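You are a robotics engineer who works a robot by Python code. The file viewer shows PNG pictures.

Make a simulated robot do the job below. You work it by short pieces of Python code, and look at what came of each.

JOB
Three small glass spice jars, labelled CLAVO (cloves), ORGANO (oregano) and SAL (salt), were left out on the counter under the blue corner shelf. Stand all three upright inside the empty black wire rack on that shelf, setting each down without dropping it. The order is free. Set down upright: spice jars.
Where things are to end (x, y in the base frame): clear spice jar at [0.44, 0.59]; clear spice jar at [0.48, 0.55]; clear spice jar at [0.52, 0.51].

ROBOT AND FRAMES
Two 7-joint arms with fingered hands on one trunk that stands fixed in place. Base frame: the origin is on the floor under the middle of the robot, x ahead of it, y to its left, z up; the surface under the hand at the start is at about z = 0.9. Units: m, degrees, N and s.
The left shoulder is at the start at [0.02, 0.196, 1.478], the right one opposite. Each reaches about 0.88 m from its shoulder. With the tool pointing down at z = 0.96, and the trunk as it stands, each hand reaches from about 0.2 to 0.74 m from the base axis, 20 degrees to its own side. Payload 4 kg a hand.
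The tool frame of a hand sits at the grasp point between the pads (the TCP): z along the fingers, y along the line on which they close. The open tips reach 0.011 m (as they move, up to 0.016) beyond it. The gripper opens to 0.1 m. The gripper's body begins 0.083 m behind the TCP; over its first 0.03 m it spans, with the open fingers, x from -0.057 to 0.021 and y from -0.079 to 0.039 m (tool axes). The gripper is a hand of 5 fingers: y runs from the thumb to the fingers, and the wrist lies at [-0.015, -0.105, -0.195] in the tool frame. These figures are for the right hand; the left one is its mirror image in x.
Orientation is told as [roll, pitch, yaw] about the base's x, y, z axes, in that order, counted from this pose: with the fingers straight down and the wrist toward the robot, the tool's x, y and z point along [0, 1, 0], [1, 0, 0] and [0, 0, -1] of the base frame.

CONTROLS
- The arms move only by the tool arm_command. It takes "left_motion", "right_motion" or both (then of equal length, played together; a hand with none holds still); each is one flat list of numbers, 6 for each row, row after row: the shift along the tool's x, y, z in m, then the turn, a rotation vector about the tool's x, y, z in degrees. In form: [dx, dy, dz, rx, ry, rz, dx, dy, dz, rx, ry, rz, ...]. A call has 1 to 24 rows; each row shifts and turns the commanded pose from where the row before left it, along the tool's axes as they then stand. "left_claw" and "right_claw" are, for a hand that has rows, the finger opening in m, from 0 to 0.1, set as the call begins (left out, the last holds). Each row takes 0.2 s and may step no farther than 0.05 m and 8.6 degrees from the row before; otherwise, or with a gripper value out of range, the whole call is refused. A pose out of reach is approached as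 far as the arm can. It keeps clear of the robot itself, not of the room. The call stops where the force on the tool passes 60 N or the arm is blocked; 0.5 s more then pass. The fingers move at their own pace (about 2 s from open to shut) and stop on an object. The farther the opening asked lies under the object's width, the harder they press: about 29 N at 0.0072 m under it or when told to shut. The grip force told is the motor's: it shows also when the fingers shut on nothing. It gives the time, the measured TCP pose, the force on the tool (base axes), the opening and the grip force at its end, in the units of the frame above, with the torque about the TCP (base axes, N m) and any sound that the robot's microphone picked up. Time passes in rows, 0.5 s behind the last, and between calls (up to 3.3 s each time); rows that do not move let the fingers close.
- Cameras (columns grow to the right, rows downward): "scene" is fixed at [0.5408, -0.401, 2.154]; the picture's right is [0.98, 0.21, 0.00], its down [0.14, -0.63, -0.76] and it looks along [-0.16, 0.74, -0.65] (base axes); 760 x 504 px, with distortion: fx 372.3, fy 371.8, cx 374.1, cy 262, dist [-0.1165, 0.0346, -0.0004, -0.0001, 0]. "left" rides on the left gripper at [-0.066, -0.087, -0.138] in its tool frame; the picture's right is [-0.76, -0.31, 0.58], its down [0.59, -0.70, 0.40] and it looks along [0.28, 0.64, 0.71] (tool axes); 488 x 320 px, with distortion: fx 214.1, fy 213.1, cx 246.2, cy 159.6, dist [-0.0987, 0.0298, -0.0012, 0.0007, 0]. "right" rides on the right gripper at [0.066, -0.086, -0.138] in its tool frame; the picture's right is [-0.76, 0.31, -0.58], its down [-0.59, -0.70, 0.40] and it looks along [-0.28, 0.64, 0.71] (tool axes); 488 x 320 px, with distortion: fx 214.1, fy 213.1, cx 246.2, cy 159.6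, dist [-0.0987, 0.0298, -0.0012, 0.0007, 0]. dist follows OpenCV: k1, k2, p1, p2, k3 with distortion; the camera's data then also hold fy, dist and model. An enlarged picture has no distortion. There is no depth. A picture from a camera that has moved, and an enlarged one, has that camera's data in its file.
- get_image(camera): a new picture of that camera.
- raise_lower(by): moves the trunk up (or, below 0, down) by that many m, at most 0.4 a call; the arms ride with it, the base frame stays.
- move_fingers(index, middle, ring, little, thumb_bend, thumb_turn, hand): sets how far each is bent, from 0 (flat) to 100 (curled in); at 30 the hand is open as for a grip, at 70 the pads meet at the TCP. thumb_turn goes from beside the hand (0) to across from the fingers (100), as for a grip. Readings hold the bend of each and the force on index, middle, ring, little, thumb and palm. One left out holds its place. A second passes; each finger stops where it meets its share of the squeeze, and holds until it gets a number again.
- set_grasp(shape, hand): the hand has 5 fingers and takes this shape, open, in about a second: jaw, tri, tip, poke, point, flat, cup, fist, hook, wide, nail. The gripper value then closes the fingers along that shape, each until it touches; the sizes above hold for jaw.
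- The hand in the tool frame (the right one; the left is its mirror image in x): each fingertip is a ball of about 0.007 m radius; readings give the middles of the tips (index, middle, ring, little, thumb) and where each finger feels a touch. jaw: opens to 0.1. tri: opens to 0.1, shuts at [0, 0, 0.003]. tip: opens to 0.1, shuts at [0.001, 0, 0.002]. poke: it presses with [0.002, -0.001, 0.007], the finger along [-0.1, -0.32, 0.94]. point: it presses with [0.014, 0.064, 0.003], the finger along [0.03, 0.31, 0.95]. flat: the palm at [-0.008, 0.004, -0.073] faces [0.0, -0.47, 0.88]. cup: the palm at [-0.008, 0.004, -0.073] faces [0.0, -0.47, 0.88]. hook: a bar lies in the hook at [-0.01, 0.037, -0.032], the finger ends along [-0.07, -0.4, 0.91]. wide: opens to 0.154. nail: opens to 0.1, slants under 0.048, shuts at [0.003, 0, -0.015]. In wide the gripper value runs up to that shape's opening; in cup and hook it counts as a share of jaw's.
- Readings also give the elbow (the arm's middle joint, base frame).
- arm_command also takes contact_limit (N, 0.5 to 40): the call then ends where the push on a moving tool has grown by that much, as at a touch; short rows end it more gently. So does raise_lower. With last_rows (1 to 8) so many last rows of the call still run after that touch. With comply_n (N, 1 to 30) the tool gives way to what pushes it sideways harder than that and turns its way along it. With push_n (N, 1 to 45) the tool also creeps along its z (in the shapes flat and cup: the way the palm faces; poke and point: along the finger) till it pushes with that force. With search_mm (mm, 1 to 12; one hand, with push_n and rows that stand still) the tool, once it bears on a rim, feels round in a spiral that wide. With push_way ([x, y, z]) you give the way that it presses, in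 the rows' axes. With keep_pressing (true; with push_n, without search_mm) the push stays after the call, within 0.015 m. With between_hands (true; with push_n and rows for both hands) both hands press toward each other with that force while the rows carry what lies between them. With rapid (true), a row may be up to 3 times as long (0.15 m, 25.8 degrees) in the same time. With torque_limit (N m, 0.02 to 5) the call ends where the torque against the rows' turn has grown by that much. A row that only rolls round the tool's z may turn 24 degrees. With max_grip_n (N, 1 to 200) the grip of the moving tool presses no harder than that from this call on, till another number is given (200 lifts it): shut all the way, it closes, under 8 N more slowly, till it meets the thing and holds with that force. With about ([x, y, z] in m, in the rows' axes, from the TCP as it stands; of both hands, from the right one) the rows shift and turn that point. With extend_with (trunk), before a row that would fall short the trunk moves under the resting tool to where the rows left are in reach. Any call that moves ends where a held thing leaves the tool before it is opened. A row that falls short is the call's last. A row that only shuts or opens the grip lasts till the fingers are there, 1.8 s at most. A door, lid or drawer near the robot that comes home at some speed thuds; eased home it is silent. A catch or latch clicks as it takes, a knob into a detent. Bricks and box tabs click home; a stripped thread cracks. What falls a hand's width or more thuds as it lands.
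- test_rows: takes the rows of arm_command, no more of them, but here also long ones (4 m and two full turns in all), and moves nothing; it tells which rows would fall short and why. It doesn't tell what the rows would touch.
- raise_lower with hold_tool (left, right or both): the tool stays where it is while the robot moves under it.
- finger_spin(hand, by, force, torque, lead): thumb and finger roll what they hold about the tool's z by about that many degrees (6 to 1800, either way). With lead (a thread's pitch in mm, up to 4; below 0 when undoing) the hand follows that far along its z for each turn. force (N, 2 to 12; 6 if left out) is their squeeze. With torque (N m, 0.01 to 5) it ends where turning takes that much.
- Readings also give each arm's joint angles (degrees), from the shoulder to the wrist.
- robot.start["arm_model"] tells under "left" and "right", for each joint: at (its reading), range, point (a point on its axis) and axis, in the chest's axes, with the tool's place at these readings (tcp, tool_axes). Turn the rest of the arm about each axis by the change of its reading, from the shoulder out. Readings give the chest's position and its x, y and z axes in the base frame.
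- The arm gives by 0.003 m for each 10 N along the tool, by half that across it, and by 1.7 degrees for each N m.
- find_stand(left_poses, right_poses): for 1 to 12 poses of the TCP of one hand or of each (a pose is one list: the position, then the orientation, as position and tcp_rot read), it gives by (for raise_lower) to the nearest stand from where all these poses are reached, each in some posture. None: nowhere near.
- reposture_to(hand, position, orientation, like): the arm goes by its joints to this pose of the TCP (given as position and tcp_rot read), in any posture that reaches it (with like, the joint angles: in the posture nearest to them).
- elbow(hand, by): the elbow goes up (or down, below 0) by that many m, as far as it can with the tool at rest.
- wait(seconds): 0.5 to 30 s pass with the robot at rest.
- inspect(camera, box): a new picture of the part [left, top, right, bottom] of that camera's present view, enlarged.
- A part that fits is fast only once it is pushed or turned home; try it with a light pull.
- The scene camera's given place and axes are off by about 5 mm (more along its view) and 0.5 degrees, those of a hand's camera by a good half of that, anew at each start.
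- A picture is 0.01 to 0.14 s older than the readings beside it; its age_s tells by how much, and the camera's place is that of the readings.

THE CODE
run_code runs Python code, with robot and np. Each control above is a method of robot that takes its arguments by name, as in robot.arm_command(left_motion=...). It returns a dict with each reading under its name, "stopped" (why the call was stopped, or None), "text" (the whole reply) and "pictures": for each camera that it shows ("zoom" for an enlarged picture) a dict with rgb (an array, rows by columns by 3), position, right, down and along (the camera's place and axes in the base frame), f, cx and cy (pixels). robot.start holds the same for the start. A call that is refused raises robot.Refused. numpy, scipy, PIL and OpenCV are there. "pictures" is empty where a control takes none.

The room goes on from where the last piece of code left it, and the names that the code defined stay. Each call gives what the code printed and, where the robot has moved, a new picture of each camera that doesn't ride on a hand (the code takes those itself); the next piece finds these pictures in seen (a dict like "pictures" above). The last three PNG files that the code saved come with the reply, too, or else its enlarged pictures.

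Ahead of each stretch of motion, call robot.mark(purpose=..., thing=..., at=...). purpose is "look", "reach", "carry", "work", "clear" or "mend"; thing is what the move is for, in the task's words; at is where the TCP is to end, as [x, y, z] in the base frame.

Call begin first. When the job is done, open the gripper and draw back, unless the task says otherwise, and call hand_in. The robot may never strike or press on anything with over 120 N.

Request:
begin()

```text
The code runs in /workdir/runs/start0.
t: 0.0
left_position: [0.2498, 0.2891, 1.7544]
left_tcp_rot: [0.0, 0.1, 0.1]
left_wrist_force: [-0.1, -0.5, 0.5]
left_torque: [0.01, 0.02, -0.02]
left_width: 0.0997
left_finger_force: 0.0
left_shape: jaw
left_bend: [30.0, 30.0, 30.0, 30.0, 30.0, 98.0]
left_finger forces: [0.0, 0.1, 0.0, 0.1, 0.0, 0.0]
left_fingertips: [[-0.0063, 0.0552, 0.0005], [0.0111, 0.0572, 0.0042], [0.0282, 0.0584, 0.0001], [0.0429, 0.0526, -0.0207], [-0.0006, -0.0577, 0.0024]]
left_joint angles: [16.4, 131.6, 43.7, 92.9, 130.1, -101.4, 30.4]
left_elbow: [-0.0284, 0.4374, 1.717]
right_position: [0.3811, 0.0188, 1.7547]
right_tcp_rot: [0.0, 0.0, 0.0]
right_wrist_force: [0.7, 0.5, 0.0]
right_torque: [0.01, 0.0, -0.03]
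right_width: 0.0997
right_finger_force: 0.1
right_shape: jaw
right_bend: [30.0, 30.0, 30.0, 30.0, 30.0, 98.0]
right_finger forces: [0.1, 0.0, 0.0, 0.1, 0.0, 0.1]
right_fingertips: [[0.006, 0.0552, 0.0001], [-0.0106, 0.0565, 0.004], [-0.0284, 0.0573, 0.0001], [-0.0436, 0.0527, -0.0209], [-0.0001, -0.0585, 0.003]]
right_joint angles: [151.4, 13.6, -89.7, 71.2, 110.8, -103.1, 60.1]
right_elbow: [0.1851, -0.2486, 1.7741]
trunk travel left (down, up): [-0.675, 0.072]
chest position: [0.0002, 0.0004, 1.4782]
chest axes: [[1.0, 0.0006, -0.0015], [-0.0006, 1.0, -0.0001], [0.0015, 0.0001, 1.0]]
at 0 s; pictures: scene
```

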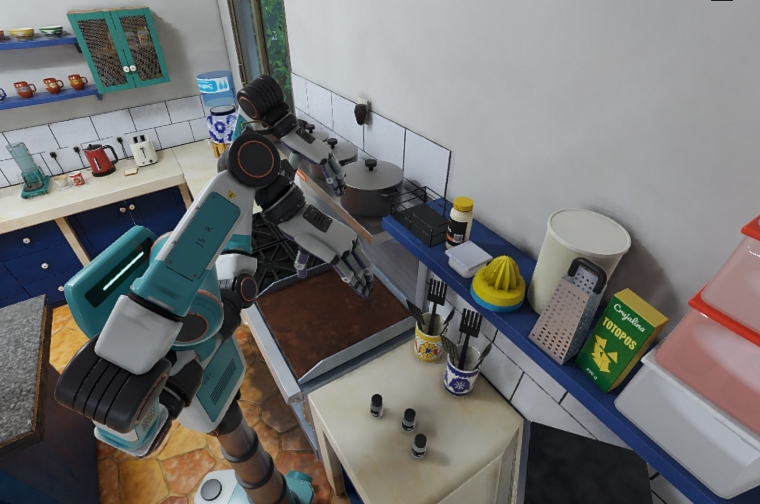

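```python
import numpy as np, cv2
from PIL import Image
print(robot.start.keys())
for k,v in robot.start.items():
    if k not in('pictures',): print(k, v)
p=robot.start['pictures']['scene']
print({k:v for k,v in p.items() if k!='rgb'})
r1=robot.inspect(camera='scene',box=[350,375,460,475])
r2=robot.inspect(camera='scene',box=[370,170,500,270])
for r in (r1,r2):
    print({k:v for k,v in r['pictures']['zoom'].items() if k!='rgb'}, r['pictures']['zoom']['rgb'].shape)
```

```text
dict_keys(['stopped', 'text', 't', 'left_position', 'left_tcp_rot', 'left_wrist_force', 'left_torque', 'left_width', 'left_finger_force', 'left_shape', 'left_bend', 'left_finger forces', 'left_fingertips', 'left_joint angles', 'left_elbow', 'right_position', 'right_tcp_rot', 'right_wrist_force', 'right_torque', 'right_width', 'right_finger_force', 'right_shape', 'right_bend', 'right_finger forces', 'right_fingertips', 'right_joint angles', 'right_elbow', 'trunk travel left (down, up)', 'chest position', 'chest axes', 'pictures', 'arm_model'])
stopped None
text t: 0.0
left_position: [0.2498, 0.2891, 1.7544]
left_tcp_rot: [0.0, 0.1, 0.1]
left_wrist_force: [-0.1, -0.5, 0.5]
left_torque: [0.01, 0.02, -0.02]
left_width: 0.0997
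left_finger_force: 0.0
left_shape: jaw
left_bend: [30.0, 30.0, 30.0, 30.0, 30.0, 98.0]
left_finger forces: [0.0, 0.1, 0.0, 0.1, 0.0, 0.0]
left_fingertips: [[-0.0063, 0.0552, 0.0005], [0.0111, 0.0572, 0.0042], [0.0282, 0.0584, 0.0001], [0.0429, 0.0526, -0.0207], [-0.0006, -0.0577, 0.0024]]
left_joint angles: [16.4, 131.6, 43.7, 92.9, 130.1, -101.4, 30.4]
left_elbow: [-0.0284, 0.4374, 1.717]
right_position: [0.3811, 0.0188, 1.7547]
right_tcp_rot: [0.0, 0.0, 0.0]
right_wrist_force: [0.7, 0.5, 0.0]
right_torque: [0.01, 0.0, -0.03]
right_width: 0.0997
right_finger_force: 0.1
right_shape: jaw
right_bend: [30.0, 30.0, 30.0, 30.0, 30.0, 98.0]
right_finger forces: [0.1, 0.0, 0.0, 0.1, 0.0, 0.1]
right_fingertips: [[0.006, 0.0552, 0.0001], [-0.0106, 0.0565, 0.004], [-0.0284, 0.0573, 0.0001], [-0.0436, 0.0527, -0.0209], [-0.0001, -0.0585, 0.003]]
right_joint angles: [151.4, 13.6, -89.7, 71.2, 110.8, -103.1, 60.1]
right_elbow: [0.1851, -0.2486, 1.7741]
trunk travel left (down, up): [-0.675, 0.072]
chest position: [0.0002, 0.0004, 1.4782]
chest axes: [[1.0, 0.0006, -0.0015], [-0.0006, 1.0, -0.0001], [0.0015, 0.0001, 1.0]]
t 0.0
left_position [0.2498, 0.2891, 1.7544]
left_tcp_rot [0.0, 0.1, 0.1]
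left_wrist_force [-0.1, -0.5, 0.5]
left_torque [0.01, 0.02, -0.02]
left_width 0.0997
left_finger_force 0.0
left_shape jaw
left_bend [30.0, 30.0, 30.0, 30.0, 30.0, 98.0]
left_finger forces [0.0, 0.1, 0.0, 0.1, 0.0, 0.0]
left_fingertips [[-0.0063, 0.0552, 0.0005], [0.0111, 0.0572, 0.0042], [0.0282, 0.0584, 0.0001], [0.0429, 0.0526, -0.0207], [-0.0006, -0.0577, 0.0024]]
left_joint angles [16.4, 131.6, 43.7, 92.9, 130.1, -101.4, 30.4]
left_elbow [-0.0284, 0.4374, 1.717]
right_position [0.3811, 0.0188, 1.7547]
right_tcp_rot [0.0, 0.0, 0.0]
right_wrist_force [0.7, 0.5, 0.0]
right_torque [0.01, 0.0, -0.03]
right_width 0.0997
right_finger_force 0.1
right_shape jaw
right_bend [30.0, 30.0, 30.0, 30.0, 30.0, 98.0]
right_finger forces [0.1, 0.0, 0.0, 0.1, 0.0, 0.1]
right_fingertips [[0.006, 0.0552, 0.0001], [-0.0106, 0.0565, 0.004], [-0.0284, 0.0573, 0.0001], [-0.0436, 0.0527, -0.0209], [-0.0001, -0.0585, 0.003]]
right_joint angles [151.4, 13.6, -89.7, 71.2, 110.8, -103.1, 60.1]
right_elbow [0.1851, -0.2486, 1.7741]
trunk travel left (down, up) [-0.675, 0.072]
chest position [0.0002, 0.0004, 1.4782]
chest axes [[1.0, 0.0006, -0.0015], [-0.0006, 1.0, -0.0001], [0.0015, 0.0001, 1.0]]
arm_model {'left': {'at': [16.44, 131.61, 43.72, 92.92, 130.14, -101.37, 30.44], 'range': [[-66.0, 170.0], [-23.0, 147.0], [-147.0, 147.0], [2.0, 144.0], [-164.0, 164.0], [-115.0, 115.0], [-172.0, 172.0]], 'point': [[0.0196, 0.125, 0.0003], [0.0196, 0.196, 0.0003], [0.0002, 0.273, 0.0659], [-0.0284, 0.4386, 0.2402], [0.0231, 0.4103, 0.3282], [0.1428, 0.3033, 0.4719], [0.1759, 0.3034, 0.428]], 'axis': [[0.0, -1.0, -0.0001], [0.959, 0.0, 0.2833], [0.1881, -0.7476, -0.6369], [0.8159, 0.4799, -0.3224], [-0.5556, 0.4966, -0.6669], [-0.4037, -0.8623, -0.3057], [-0.603, -0.0005, 0.7977]], 'slides': [False, False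, False, False, False, False, False], 'tcp': [0.2483, 0.2884, 0.2771], 'tool_axes': [[-0.0004, 1.0, 0.0002], [1.0, 0.0004, 0.0015], [0.0015, 0.0002, -1.0]]}, 'right': {'at': [151.41, 13.61, -89.66, 71.19, 110.83, -103.06, 60.06], 'range': [[-66.0, 170.0], [-23.0, 147.0], [-147.0, 147.0], [2.0, 144.0], [-164.0, 164.0], [-115.0, 115.0], [-172.0, 172.0]], 'point': [[0.0196, -0.1254, 0.0003], [0.0196, -0.1964, 0.0003], [0.0674, -0.2206, 0.0881], [0.1824, -0.2476, 0.2996], [0.2202, -0.1783, 0.3701], [0.2744, 0.0035, 0.4721], [0.3075, 0.0035, 0.4282]], 'axis': [[0.0, -1.0, -0.0001], [0.8782, 0.0001, -0.4783], [0.4649, -0.2355, 0.8535], [-0.8789, -0.0058, 0.4771], [0.2515, 0.844, 0.4736], [0.6914, -0.4991, 0.5223], [0.6029, 0.0003, -0.7978]], 'slides': [False, False, False, False, False, False, False], 'tcp': [0.3798, 0.0186, 0.2773], 'tool_axes': [[-0.0001, 1.0, 0.0003], [1.0, 0.0001, 0.0014], [0.0014, 0.0003, -1.0]]}}
{'position': array([ 0.5408, -0.401 ,  2.154 ]), 'right': array([0.9772, 0.2125, 0.    ]), 'down': array([ 0.1379, -0.6342, -0.7607]), 'along': array([-0.1617,  0.7434, -0.6491]), 'f': 372.3, 'cx': 374.1, 'cy': 262.0, 'fy': 371.8, 'dist': array([-1.165e-01,  3.460e-02, -4.000e-04, -1.000e-04,  0.000e+00]), 'model': 'radial', 'age_s': 0.094}
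{'position': array([ 0.5408, -0.401 ,  2.154 ]), 'right': array([0.9772, 0.2125, 0.    ]), 'down': array([ 0.1379, -0.6342, -0.7607]), 'along': array([-0.1617,  0.7434, -0.6491]), 'f': 1732.2, 'cx': 229.2, 'cy': -532.8, 'age_s': 0.094} (505, 760, 3)
{'position': array([ 0.5408, -0.401 ,  2.154 ]), 'right': array([0.9772, 0.2125, 0.    ]), 'down': array([ 0.1379, -0.6342, -0.7607]), 'along': array([-0.1617,  0.7434, -0.6491]), 'f': 1838.1, 'cx': 72.9, 'cy': 464.0, 'age_s': 0.094} (505, 760, 3)
at 0 s; pictures: 002_zoom.png, 003_zoom.png
```

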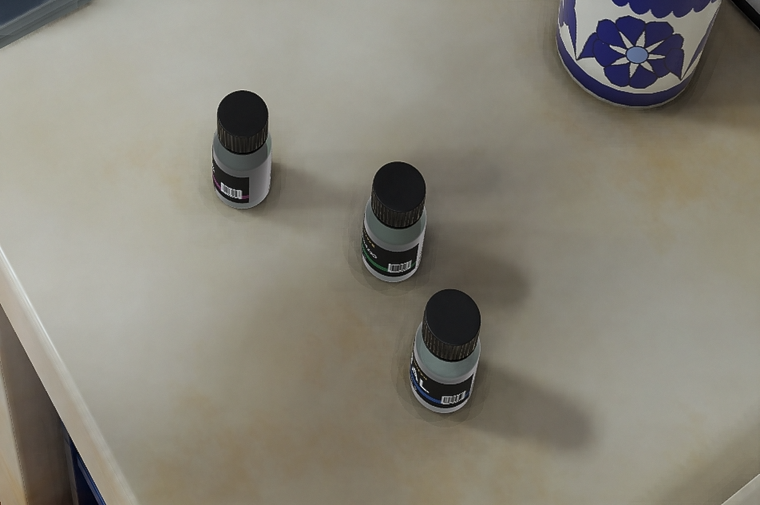

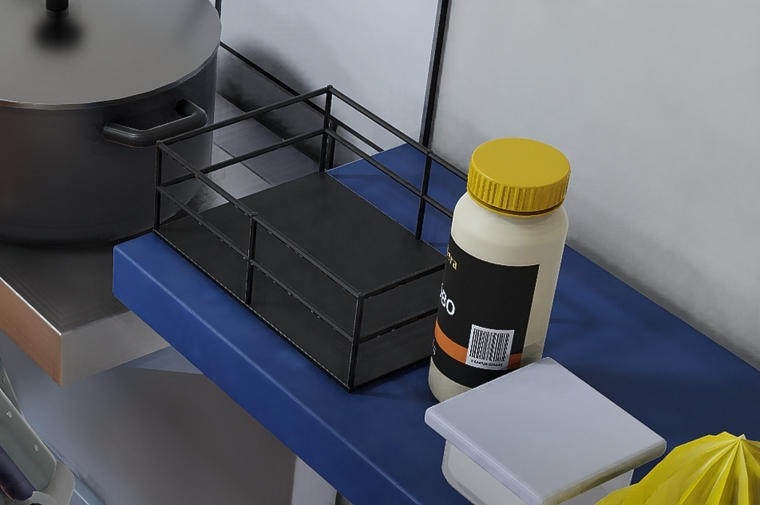

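```python
S0=robot.start['pictures']['scene']; Z1=r1['pictures']['zoom']; Z2=r2['pictures']['zoom']
L0=robot.get_image(camera='left')['pictures']['left']
R0=robot.get_image(camera='right')['pictures']['right']
def save(p,name,s=2):
    im=Image.fromarray(p['rgb']); im=im.resize((im.width*s,im.height*s),Image.LANCZOS); im.save(name)
save(L0,'L0.png');save(R0,'R0.png');save(S0,'S0.png')
for p in (L0,R0): print({k:v for k,v in p.items() if k!='rgb'})
```

```text
{'position': array([0.1627, 0.2217, 1.8917]), 'right': array([-0.3058, -0.7583, -0.5757]), 'down': array([-0.7041,  0.5871, -0.3994]), 'along': array([ 0.6408,  0.2833, -0.7135]), 'f': 214.1, 'cx': 246.2, 'cy': 159.6, 'fy': 213.1, 'dist': array([-0.0987,  0.0298, -0.0012,  0.0007,  0.    ]), 'model': 'radial', 'age_s': 0.089}
{'position': array([0.2964, 0.0851, 1.8923]), 'right': array([ 0.3075, -0.7564,  0.5773]), 'down': array([-0.7023, -0.5898, -0.3987]), 'along': array([ 0.6421, -0.2828, -0.7126]), 'f': 214.1, 'cx': 246.2, 'cy': 159.6, 'fy': 213.1, 'dist': array([-0.0987,  0.0298, -0.0012,  0.0007,  0.    ]), 'model': 'radial', 'age_s': 0.091}
at 0 s; pictures: L0.png, R0.png, S0.png
```

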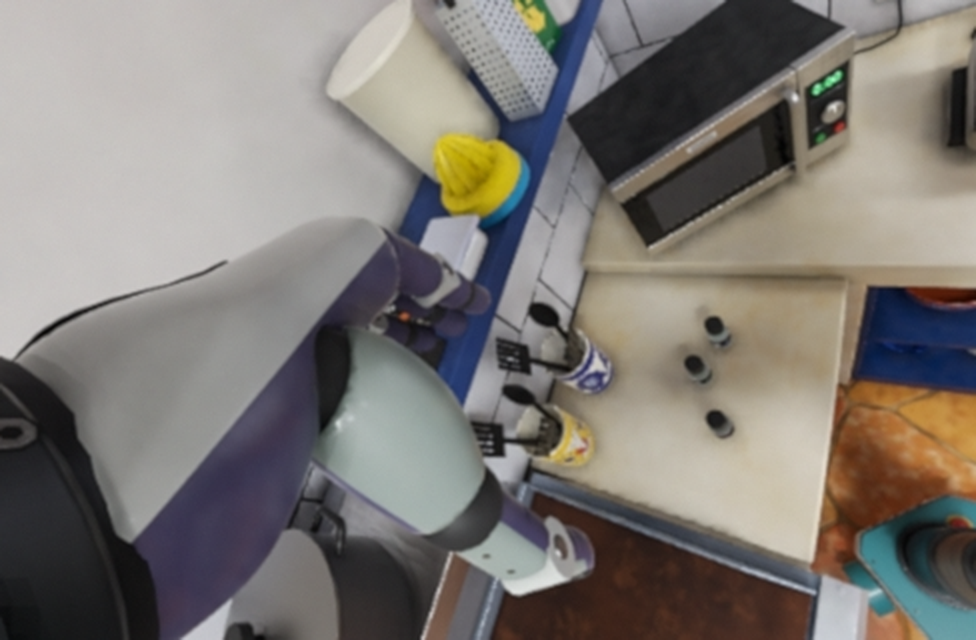

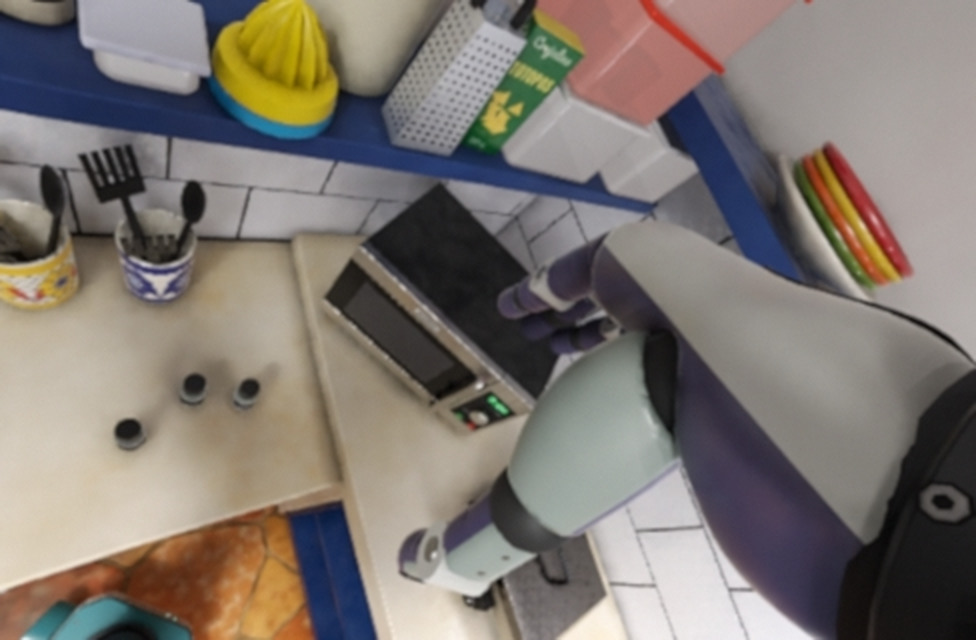

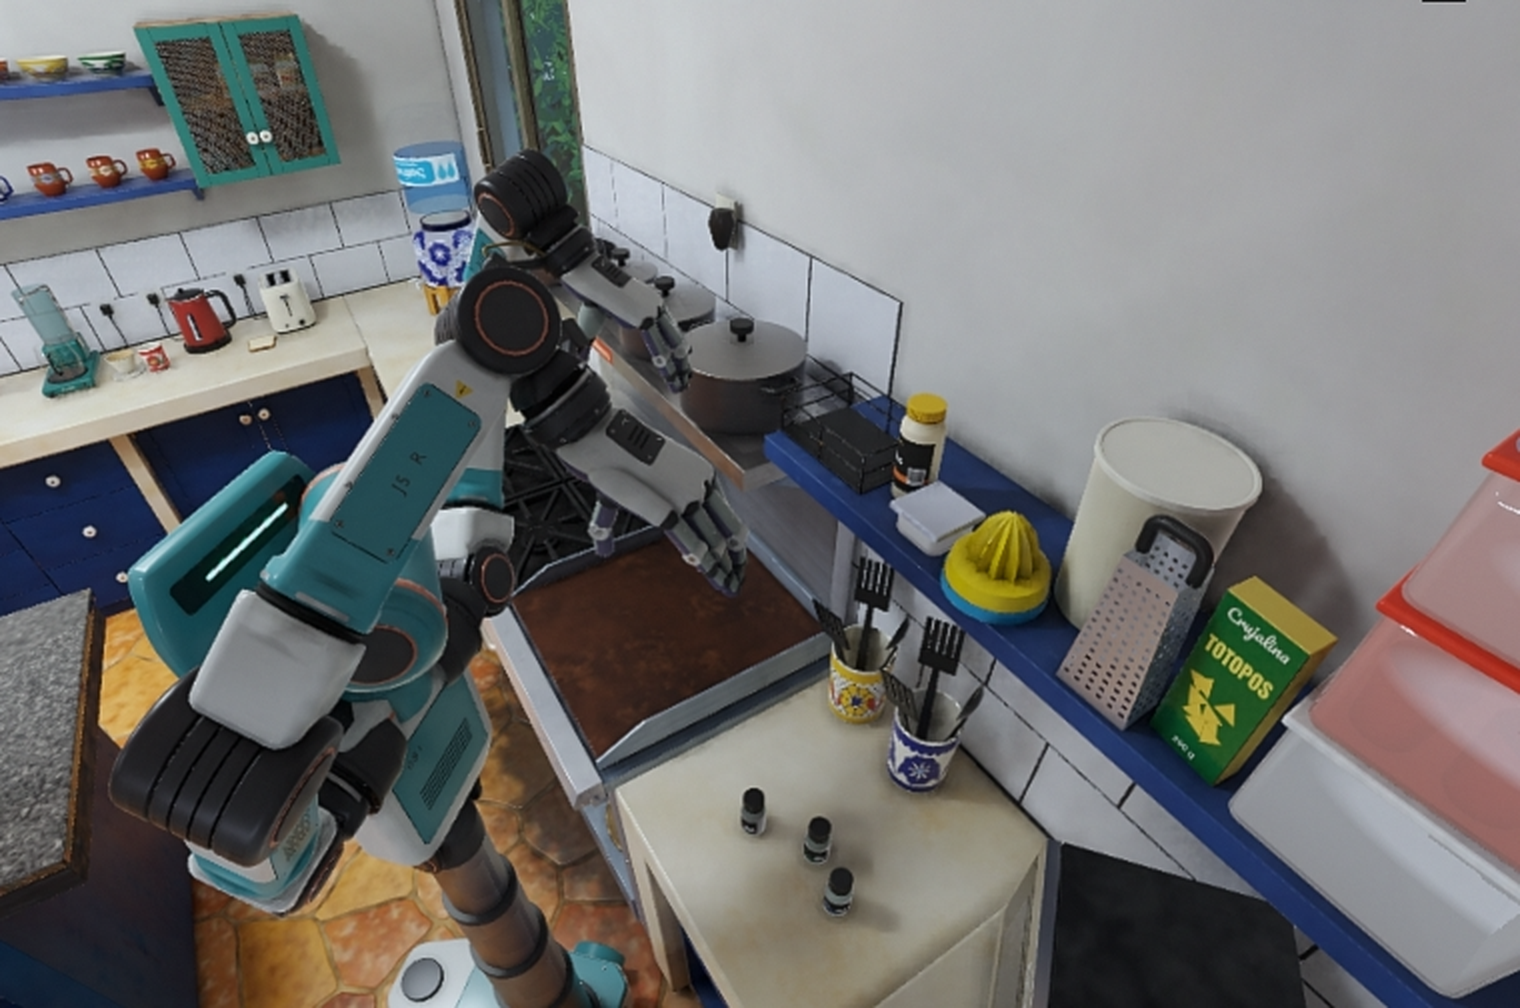

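```python
ZL=robot.inspect(camera='left',box=[320,145,400,230])['pictures']['zoom']
ZR=robot.inspect(camera='right',box=[45,170,145,240])['pictures']['zoom']
for p in (ZL,ZR): print({k:v for k,v in p.items() if k!='rgb'},p['rgb'].shape)
save(ZL,'ZL.png');save(ZR,'ZR.png');save(Z1,'Z1.png')
```

```text
{'position': array([0.1627, 0.2217, 1.8917]), 'right': array([-0.3058, -0.7583, -0.5757]), 'down': array([-0.7041,  0.5871, -0.3994]), 'along': array([ 0.6408,  0.2833, -0.7135]), 'f': 762.7, 'cx': -178.4, 'cy': 54.0, 'age_s': 0.089} (321, 488, 3)
{'position': array([0.2964, 0.0851, 1.8923]), 'right': array([ 0.3075, -0.7564,  0.5773]), 'down': array([-0.7023, -0.5898, -0.3987]), 'along': array([ 0.6421, -0.2828, -0.7126]), 'f': 889.9, 'cx': 913.0, 'cy': -44.7, 'age_s': 0.091} (321, 488, 3)
at 0 s; pictures: ZL.png, ZR.png, Z1.png
```

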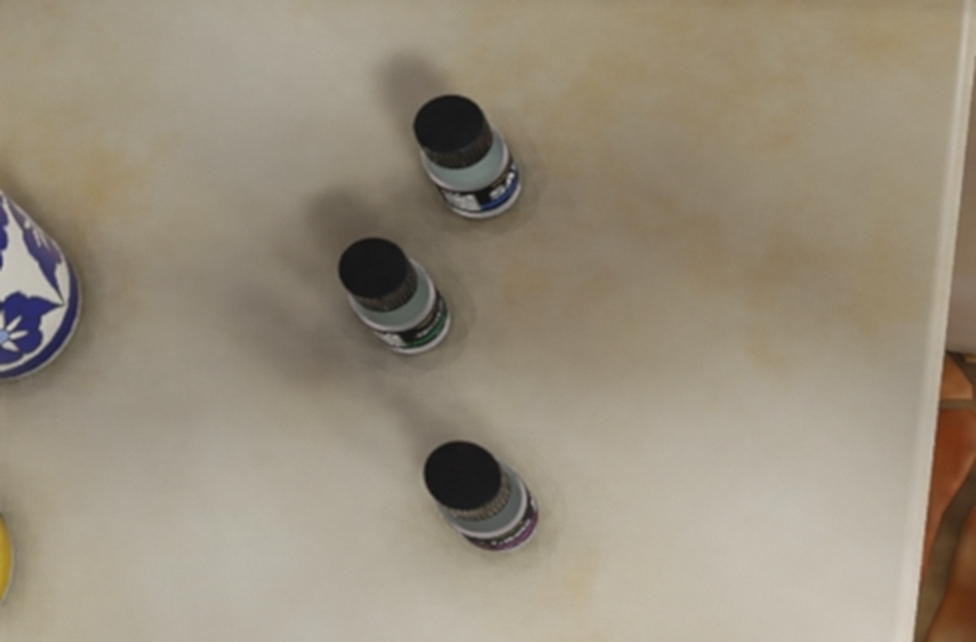

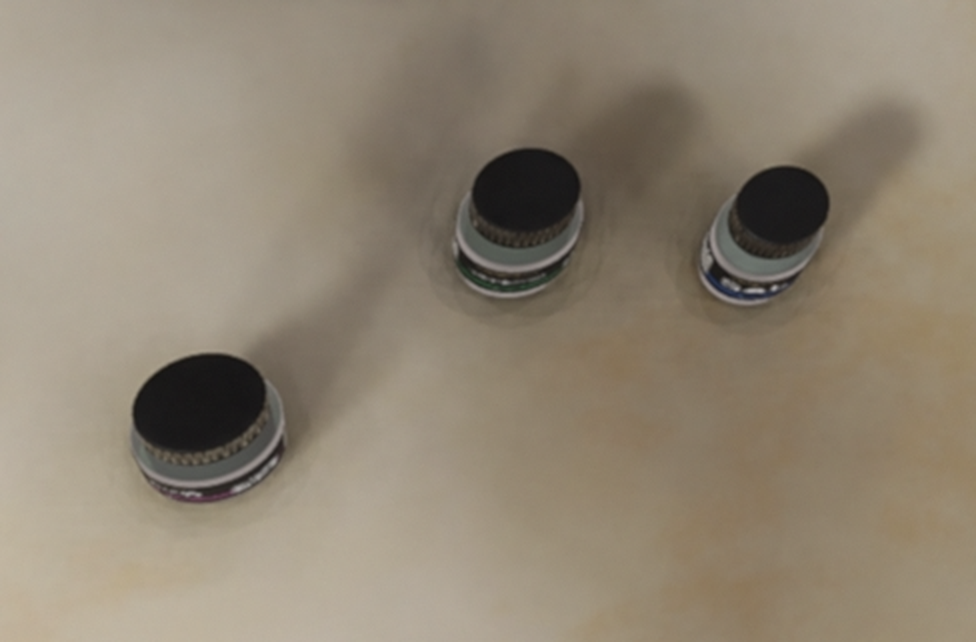

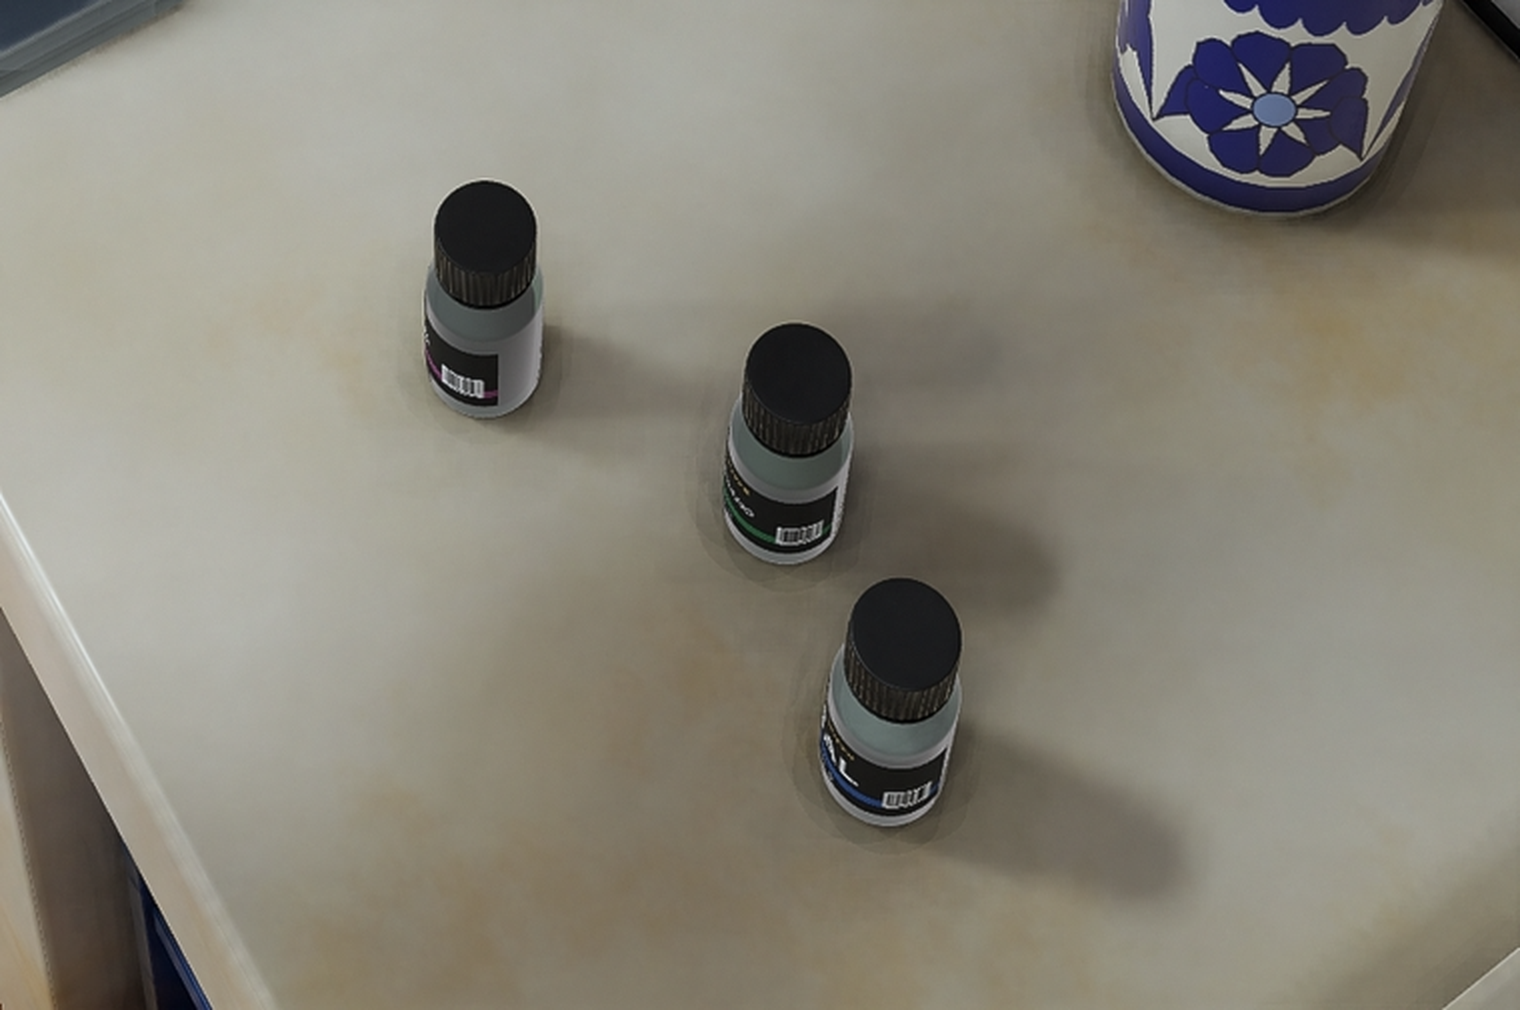

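```python
def ray(p,u,v):
    f=p['f']; fy=p.get('fy',f)
    if 'dist' in p:
        K=np.array([[f,0,p['cx']],[0,fy,p['cy']],[0,0,1]])
        x,y=cv2.undistortPointsIter(np.array([[[u,v]]],float),K,np.array(p['dist']),None,None,(3,100,1e-9))[0,0]
    else: x,y=(u-p['cx'])/f,(v-p['cy'])/fy
    d=p['along']+x*p['right']+y*p['down']; return np.array(p['position']),d/np.linalg.norm(d)
def proj(p,X):
    X=np.atleast_2d(X)-p['position']; z=X@p['along']; x=X@p['right']/z; y=X@p['down']/z
    if 'dist' in p:
        k1,k2,p1,p2,k3=p['dist']; r2=x*x+y*y; s=1+k1*r2+k2*r2**2+k3*r2**3
        x,y=x*s+2*p1*x*y+p2*(r2+2*x*x), y*s+p1*(r2+2*y*y)+2*p2*x*y
    return np.c_[p['f']*x+p['cx'],p.get('fy',p['f'])*y+p['cy']]
def tri(rs):
    A=np.zeros((3,3));b=np.zeros(3)
    for o,d in rs:
        M=np.eye(3)-np.outer(d,d);A+=M;b+=M@o
    X=np.linalg.solve(A,b)
    return X,[round(float(np.linalg.norm(np.cross(X-o,d))),4) for o,d in rs]
def onz(p,u,v,z):
    o,d=ray(p,u,v); return o+d*(z-o[2])/d[2]
h=lambda a:(a[0]/2-0.25,a[1]/2-0.25)
obs={'clavo':[(485,226),(463,475),(199,402)],'oreg':[(799,373),(374,267),(526,190)],'sal':[(906,633),(449,123),(782,205)]}
for k,o in obs.items():
    rs=[ray(p,*h(a)) for p,a in zip((Z1,ZL,ZR),o)]
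    print(k,tri(rs),tri(rs[:2])[0],tri([rs[0],rs[2]])[0],tri(rs[1:])[0])
save(Z2,'Z2.png')
```

```text
clavo (array([0.41081072, 0.24157017, 0.98310455]), [0.0035, 0.0062, 0.0094]) [0.41169999 0.23567244 0.98633533] [0.4103927  0.2546149  0.95482382] [0.39859215 0.23712883 1.0439818 ]
oreg (array([0.53087116, 0.21059525, 0.98484064]), [0.004, 0.0058, 0.0091]) [0.5311282  0.20479378 0.98849239] [0.53288432 0.2212877  0.96013985] [0.51132362 0.20842232 1.04535068]
sal (array([0.57803897, 0.12820282, 0.9875804 ]), [0.0039, 0.0058, 0.0087]) [0.57809563 0.12285853 0.99194869] [0.58051501 0.13617901 0.9652085 ] [0.55537006 0.13138391 1.04824967]
at 0 s; pictures: Z2.png
```

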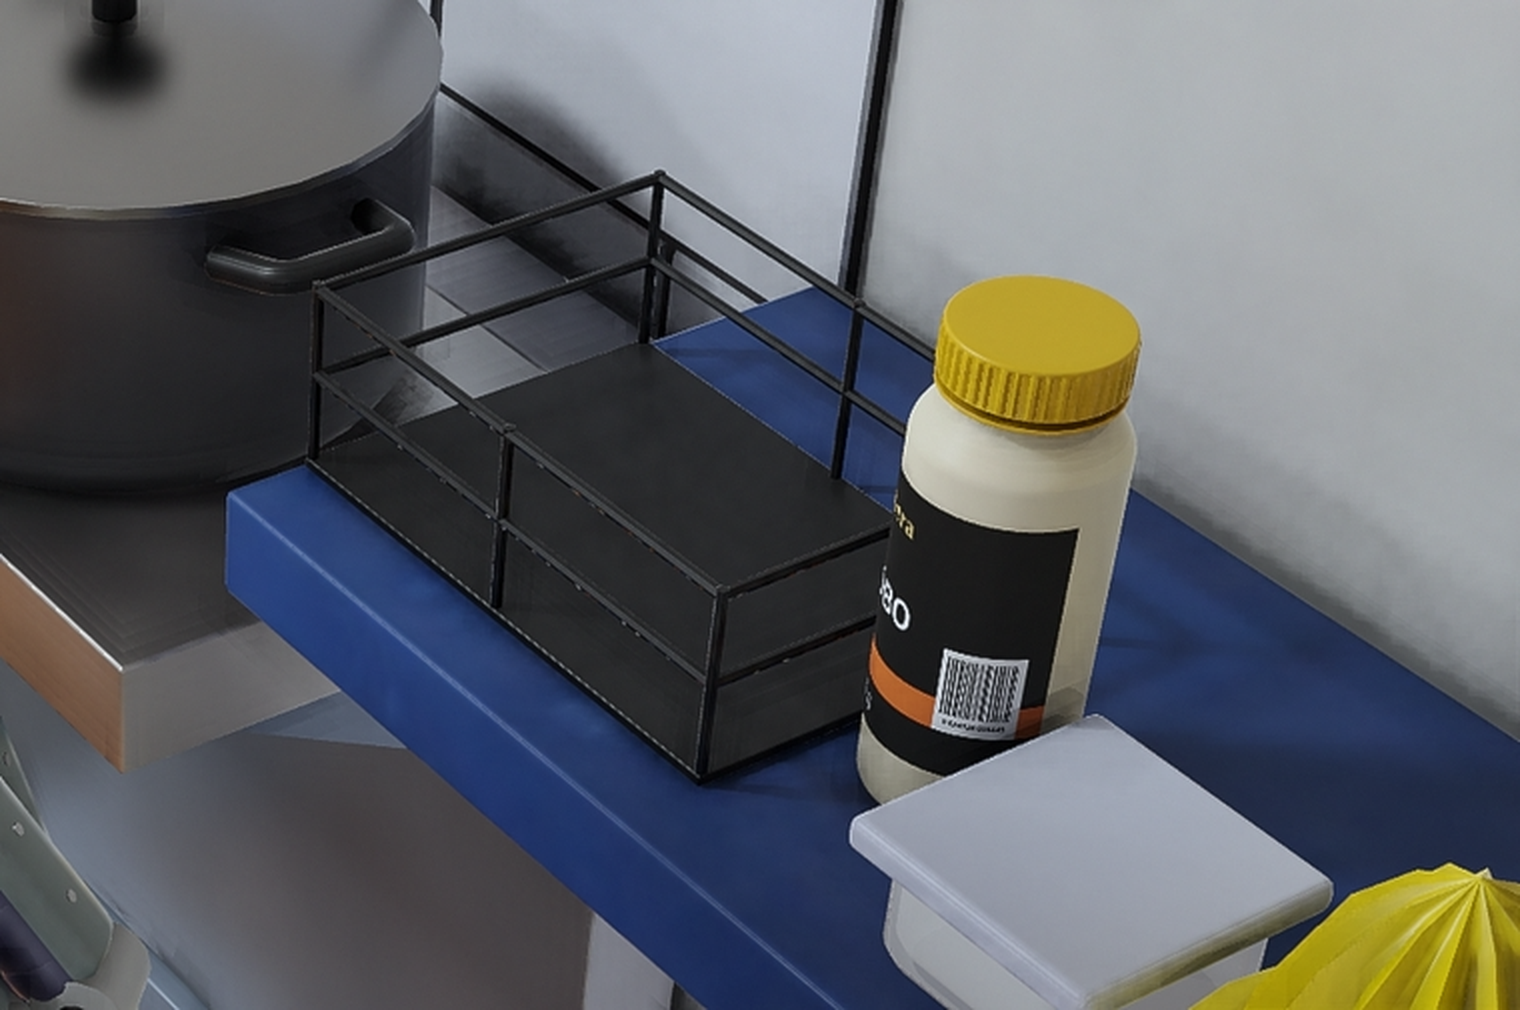

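```python
np.set_printoptions(precision=4,suppress=True)
for z in (1.36,1.38,1.40,1.42,1.44):
    FL,FR,BL=[onz(Z2,*h(a),z) for a in [(312,462),(703,780),(648,343)]]
    c=(FR+BL)/2
    # heights
    hs=[]
    for b,t in ((FL,(318,286)),(FR,(722,592)),(BL,(659,176))):
        X,e=tri([ray(Z2,*h(t)),(b,np.array([0,0,1.]))]);hs.append(X[2]-z)
    print(z,FL,FR,BL,'c',c,np.linalg.norm(FR-FL),np.linalg.norm(BL-FL),np.degrees(np.arctan2(*(FR-FL)[1::-1])),np.degrees(np.arctan2(*(BL-FL)[1::-1])),np.round(hs,4))
# common features on shelf for triangulation
ZS3=robot.inspect(camera='scene',box=[430,220,600,370])['pictures']['zoom']
ZR3=robot.inspect(camera='right',box=[0,0,240,100])['pictures']['zoom']
ZL3=robot.inspect(camera='left',box=[180,20,300,200])['pictures']['zoom']
save(ZS3,'a.png');save(ZR3,'b.png');save(ZL3,'c.png')
```

```text
1.36 [0.3466 0.7966 1.36  ] [0.516  0.6278 1.36  ] [0.4651 0.9126 1.36  ] c [0.4906 0.7702 1.36  ] 0.2392129354212515 0.1658243350076264 -44.90254123493095 44.36237211678704 [0.0787 0.0799 0.0762]
1.38 [0.3515 0.7664 1.38  ] [0.5167 0.6018 1.38  ] [0.4671 0.8795 1.38  ] c [0.4919 0.7407 1.38  ] 0.23318742067512405 0.16164739961700605 -44.902541234930915 44.36237211678704 [0.0767 0.0779 0.0743]
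1.4 [0.3564 0.7363 1.4   ] [0.5173 0.5759 1.4   ] [0.469  0.8464 1.4   ] c [0.4931 0.7112 1.4   ] 0.22716190592899693 0.15747046422638575 -44.90254123493092 44.36237211678704 [0.0747 0.0758 0.0724]
1.42 [0.3613 0.7061 1.42  ] [0.5179 0.55   1.42  ] [0.4709 0.8133 1.42  ] c [0.4944 0.6817 1.42  ] 0.22113639118286968 0.15329352883576539 -44.902541234930965 44.36237211678704 [0.0727 0.0738 0.0705]
1.44 [0.3662 0.6759 1.44  ] [0.5185 0.5241 1.44  ] [0.4728 0.7802 1.44  ] c [0.4956 0.6522 1.44  ] 0.21511087643674243 0.14911659344514525 -44.90254123493092 44.3623721167871 [0.0708 0.0718 0.0686]
at 0 s; pictures: a.png, b.png, c.png
```

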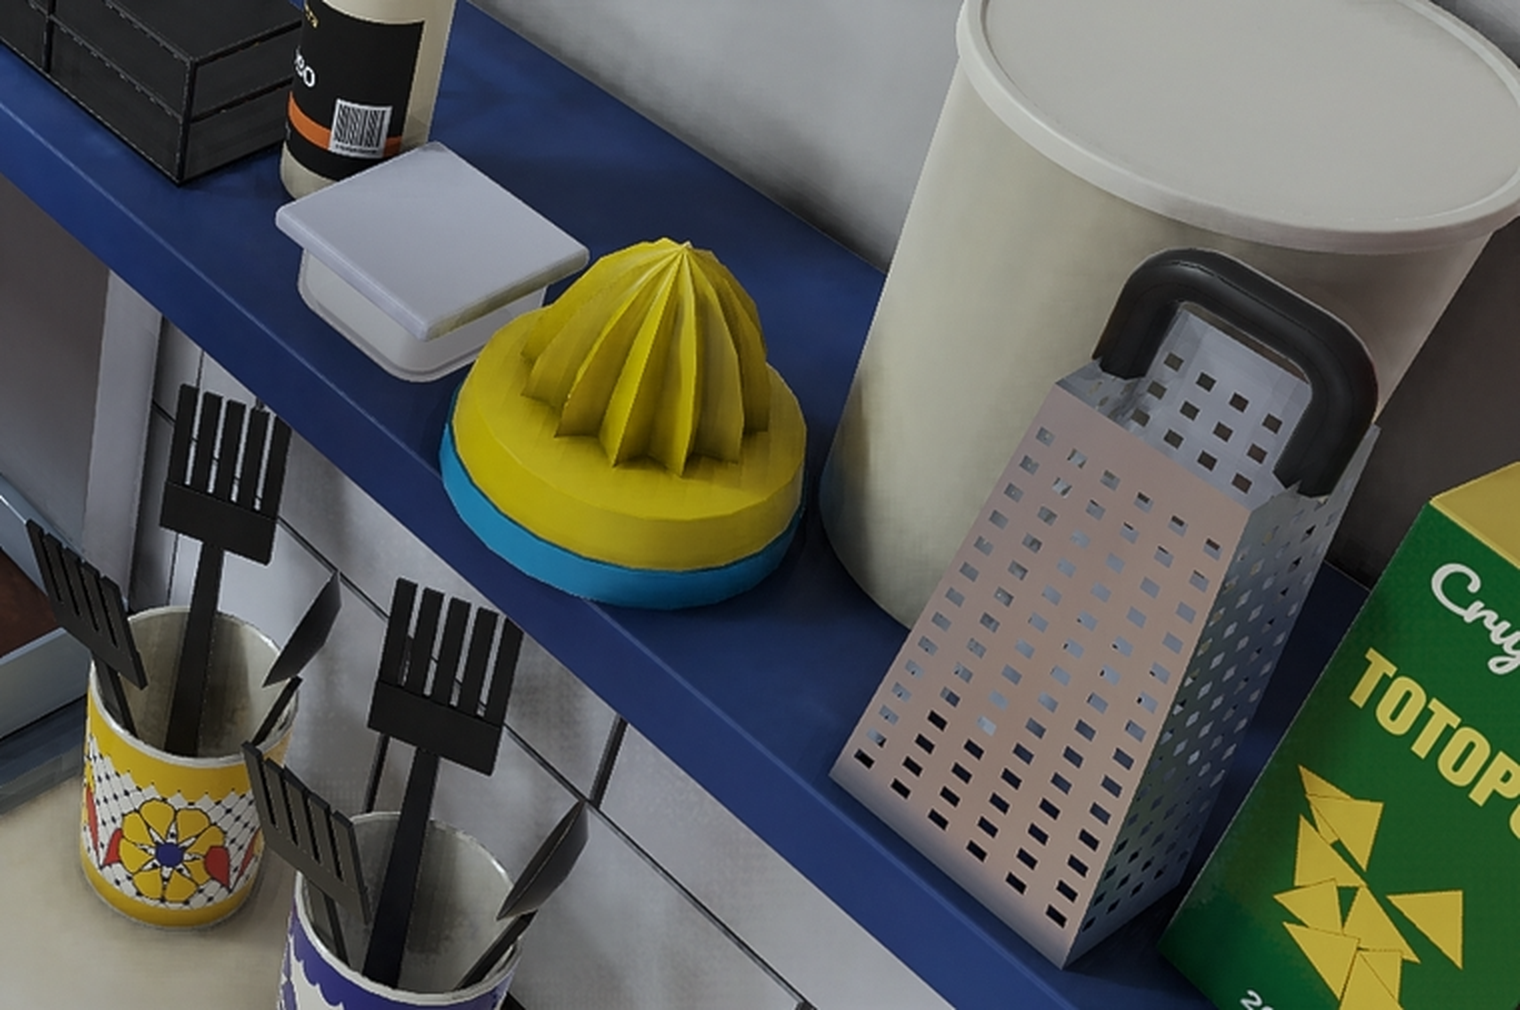

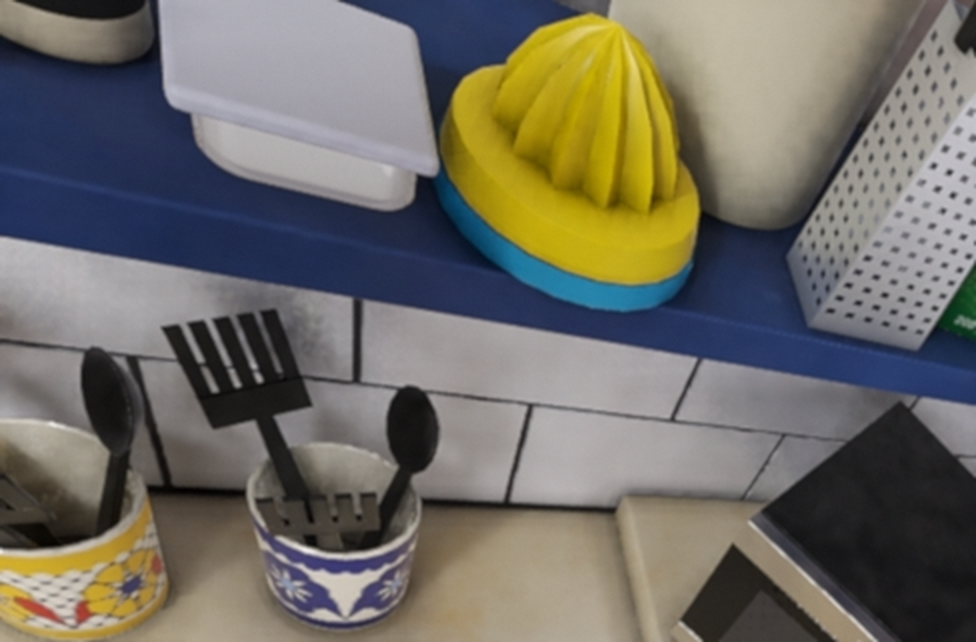

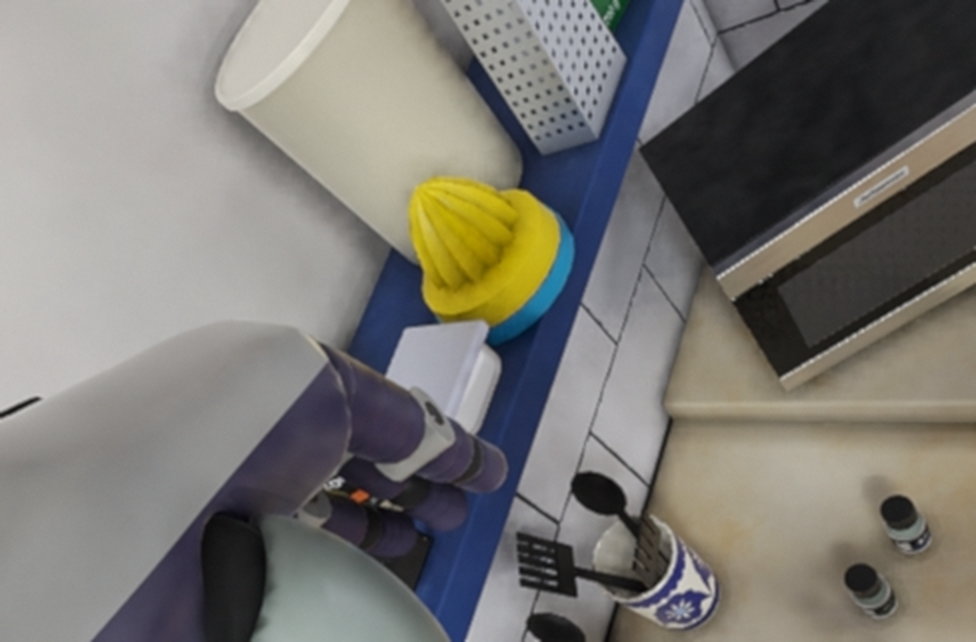

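```python
def T(name,*o):
    rs=[ray(p,*h(a)) for p,a in o]; X,e=tri(rs); print(name,X,e, [tri([rs[0],r])[0] for r in rs[1:]] if len(rs)>2 else ''); return X
T('grater FL',(ZS3,(831,775)),(ZR3,(809,326)),(ZL3,(598,138)))
T('grater FR',(ZS3,(1063,966)),(ZR3,(918,349)),(ZL3,(627,58)))
T('juicer tip',(ZS3,(686,245)),(ZR3,(614,22)),(ZL3,(416,188)))
T('tub FR',(ZS3,(424,325)),(ZR3,(438,165)),(ZL3,(487,322)))
T('tub FL',(ZS3,(277,212)),(ZR3,(167,92)))
T('rack FR',(Z2,(703,780)),(ZL3,(432,537)))
T('fork1',(ZS3,(399,579)),(ZR3,(164,326)),(ZL3,(519,584)))
T('fork2',(ZS3,(523,628)),(ZR3,(277,309)),(ZL3,(517,533)))
for z in (1.48,1.49,1.50,1.51,1.52):
    FL,FR,BL=[onz(Z2,*h(a),z) for a in [(312,462),(703,780),(648,343)]]
    c=(FR+BL)/2
    hs=[]
    for b,t in ((FL,(318,286)),(FR,(722,592)),(BL,(659,176))):
        X,e=tri([ray(Z2,*h(t)),(b,np.array([0,0,1.]))]);hs.append(X[2]-z)
    print(z,FL,FR,BL,'c',c,np.linalg.norm(FR-FL),np.linalg.norm(BL-FL),np.round(hs,4))
```

```text
grater FL [0.7662 0.1597 1.5189] [0.0066, 0.0052, 0.0035] [array([0.7677, 0.162 , 1.5141]), array([0.7656, 0.1565, 1.519 ])]
grater FR [0.8277 0.096  1.5212] [0.0062, 0.0047, 0.0032] [array([0.8292, 0.0975, 1.5171]), array([0.8267, 0.0931, 1.5214])]
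juicer tip [0.701  0.2931 1.6316] [0.0086, 0.0061, 0.0037] [array([0.702 , 0.2955, 1.6276]), array([0.7012, 0.2901, 1.6301])]
tub FR [0.6224 0.3143 1.558 ] [0.0063, 0.0064, 0.0013] [array([0.6234, 0.3171, 1.5553]), array([0.6222, 0.3117, 1.5559])]
tub FL [0.5641 0.3858 1.5481] [0.0074, 0.0074] 
rack FR [0.5225 0.4415 1.5092] [0.0048, 0.0048] 
fork1 [0.6641 0.5311 1.1987] [0.0104, 0.0095, 0.0038] [array([0.6668, 0.5419, 1.185 ]), array([0.6639, 0.5263, 1.197 ])]
fork2 [0.7292 0.5054 1.203 ] [0.0104, 0.0098, 0.0027] [array([0.7317, 0.5126, 1.1937]), array([0.7284, 0.5009, 1.2007])]
1.48 [0.3759 0.6156 1.48  ] [0.5198 0.4723 1.48  ] [0.4766 0.714  1.48  ] c [0.4982 0.5932 1.48  ] 0.20305984694448792 0.14076272266390444 [0.0668 0.0678 0.0647]
1.49 [0.3784 0.6005 1.49  ] [0.5201 0.4593 1.49  ] [0.4775 0.6975 1.49  ] c [0.4988 0.5784 1.49  ] 0.20004708957142445 0.13867425496859417 [0.0658 0.0668 0.0638]
1.5 [0.3808 0.5854 1.5   ] [0.5204 0.4464 1.5   ] [0.4785 0.6809 1.5   ] c [0.4994 0.5637 1.5   ] 0.1970343321983607 0.13658578727328402 [0.0648 0.0658 0.0628]
1.51 [0.3833 0.5704 1.51  ] [0.5207 0.4334 1.51  ] [0.4794 0.6644 1.51  ] c [0.5001 0.5489 1.51  ] 0.194021574825297 0.13449731957797395 [0.0638 0.0648 0.0618]
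1.52 [0.3857 0.5553 1.52  ] [0.521  0.4204 1.52  ] [0.4804 0.6479 1.52  ] c [0.5007 0.5342 1.52  ] 0.19100881745223344 0.13240885188266374 [0.0628 0.0638 0.0609]
at 0 s; pictures: none, as the robot has not moved
```

```python
from scipy.spatial.transform import Rotation as Rot, Slerp
from PIL import ImageDraw
RZ=np.array([[0,1,0],[1,0,0],[0,0,-1.]]).T
def Rm(rpy): return Rot.from_euler('xyz',rpy,degrees=True).as_matrix()@RZ
def tips(r,hand):
    return np.array(r[hand+'_position'])+np.array(r[hand+'_fingertips'])@Rm(r[hand+'_tcp_rot']).T
def overlay(p,name,pts=(),lines=(),s=2,rad=None):
    im=Image.fromarray(p['rgb']); im=im.resize((im.width*s,im.height*s),Image.LANCZOS); d=ImageDraw.Draw(im)
    for X in pts:
        u,v=(proj(p,X)[0]+0.5)*s-0.5
        r_=3 if rad is None else rad*p['f']/((X-p['position'])@p['along'])*s
        d.ellipse([u-r_,v-r_,u+r_,v+r_],outline=(255,0,0))
    for Ln in lines:
        uv=(proj(p,np.array(Ln))+0.5)*s-0.5; d.line([tuple(a) for a in uv],fill=(0,255,0),width=1)
    im.save(name)
ZH=robot.inspect(camera='scene',box=[280,230,390,310])['pictures']['zoom']
ZH2=robot.inspect(camera='scene',box=[280,130,380,210])['pictures']['zoom']
overlay(ZH,'a.png',tips(robot.start,'right'),rad=0.007)
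overlay(ZH2,'b.png',tips(robot.start,'left'),rad=0.007)
overlay(L0,'c.png',tips(robot.start,'left'),rad=0.007)
```

```text
at 0 s; pictures: a.png, b.png, c.png
```

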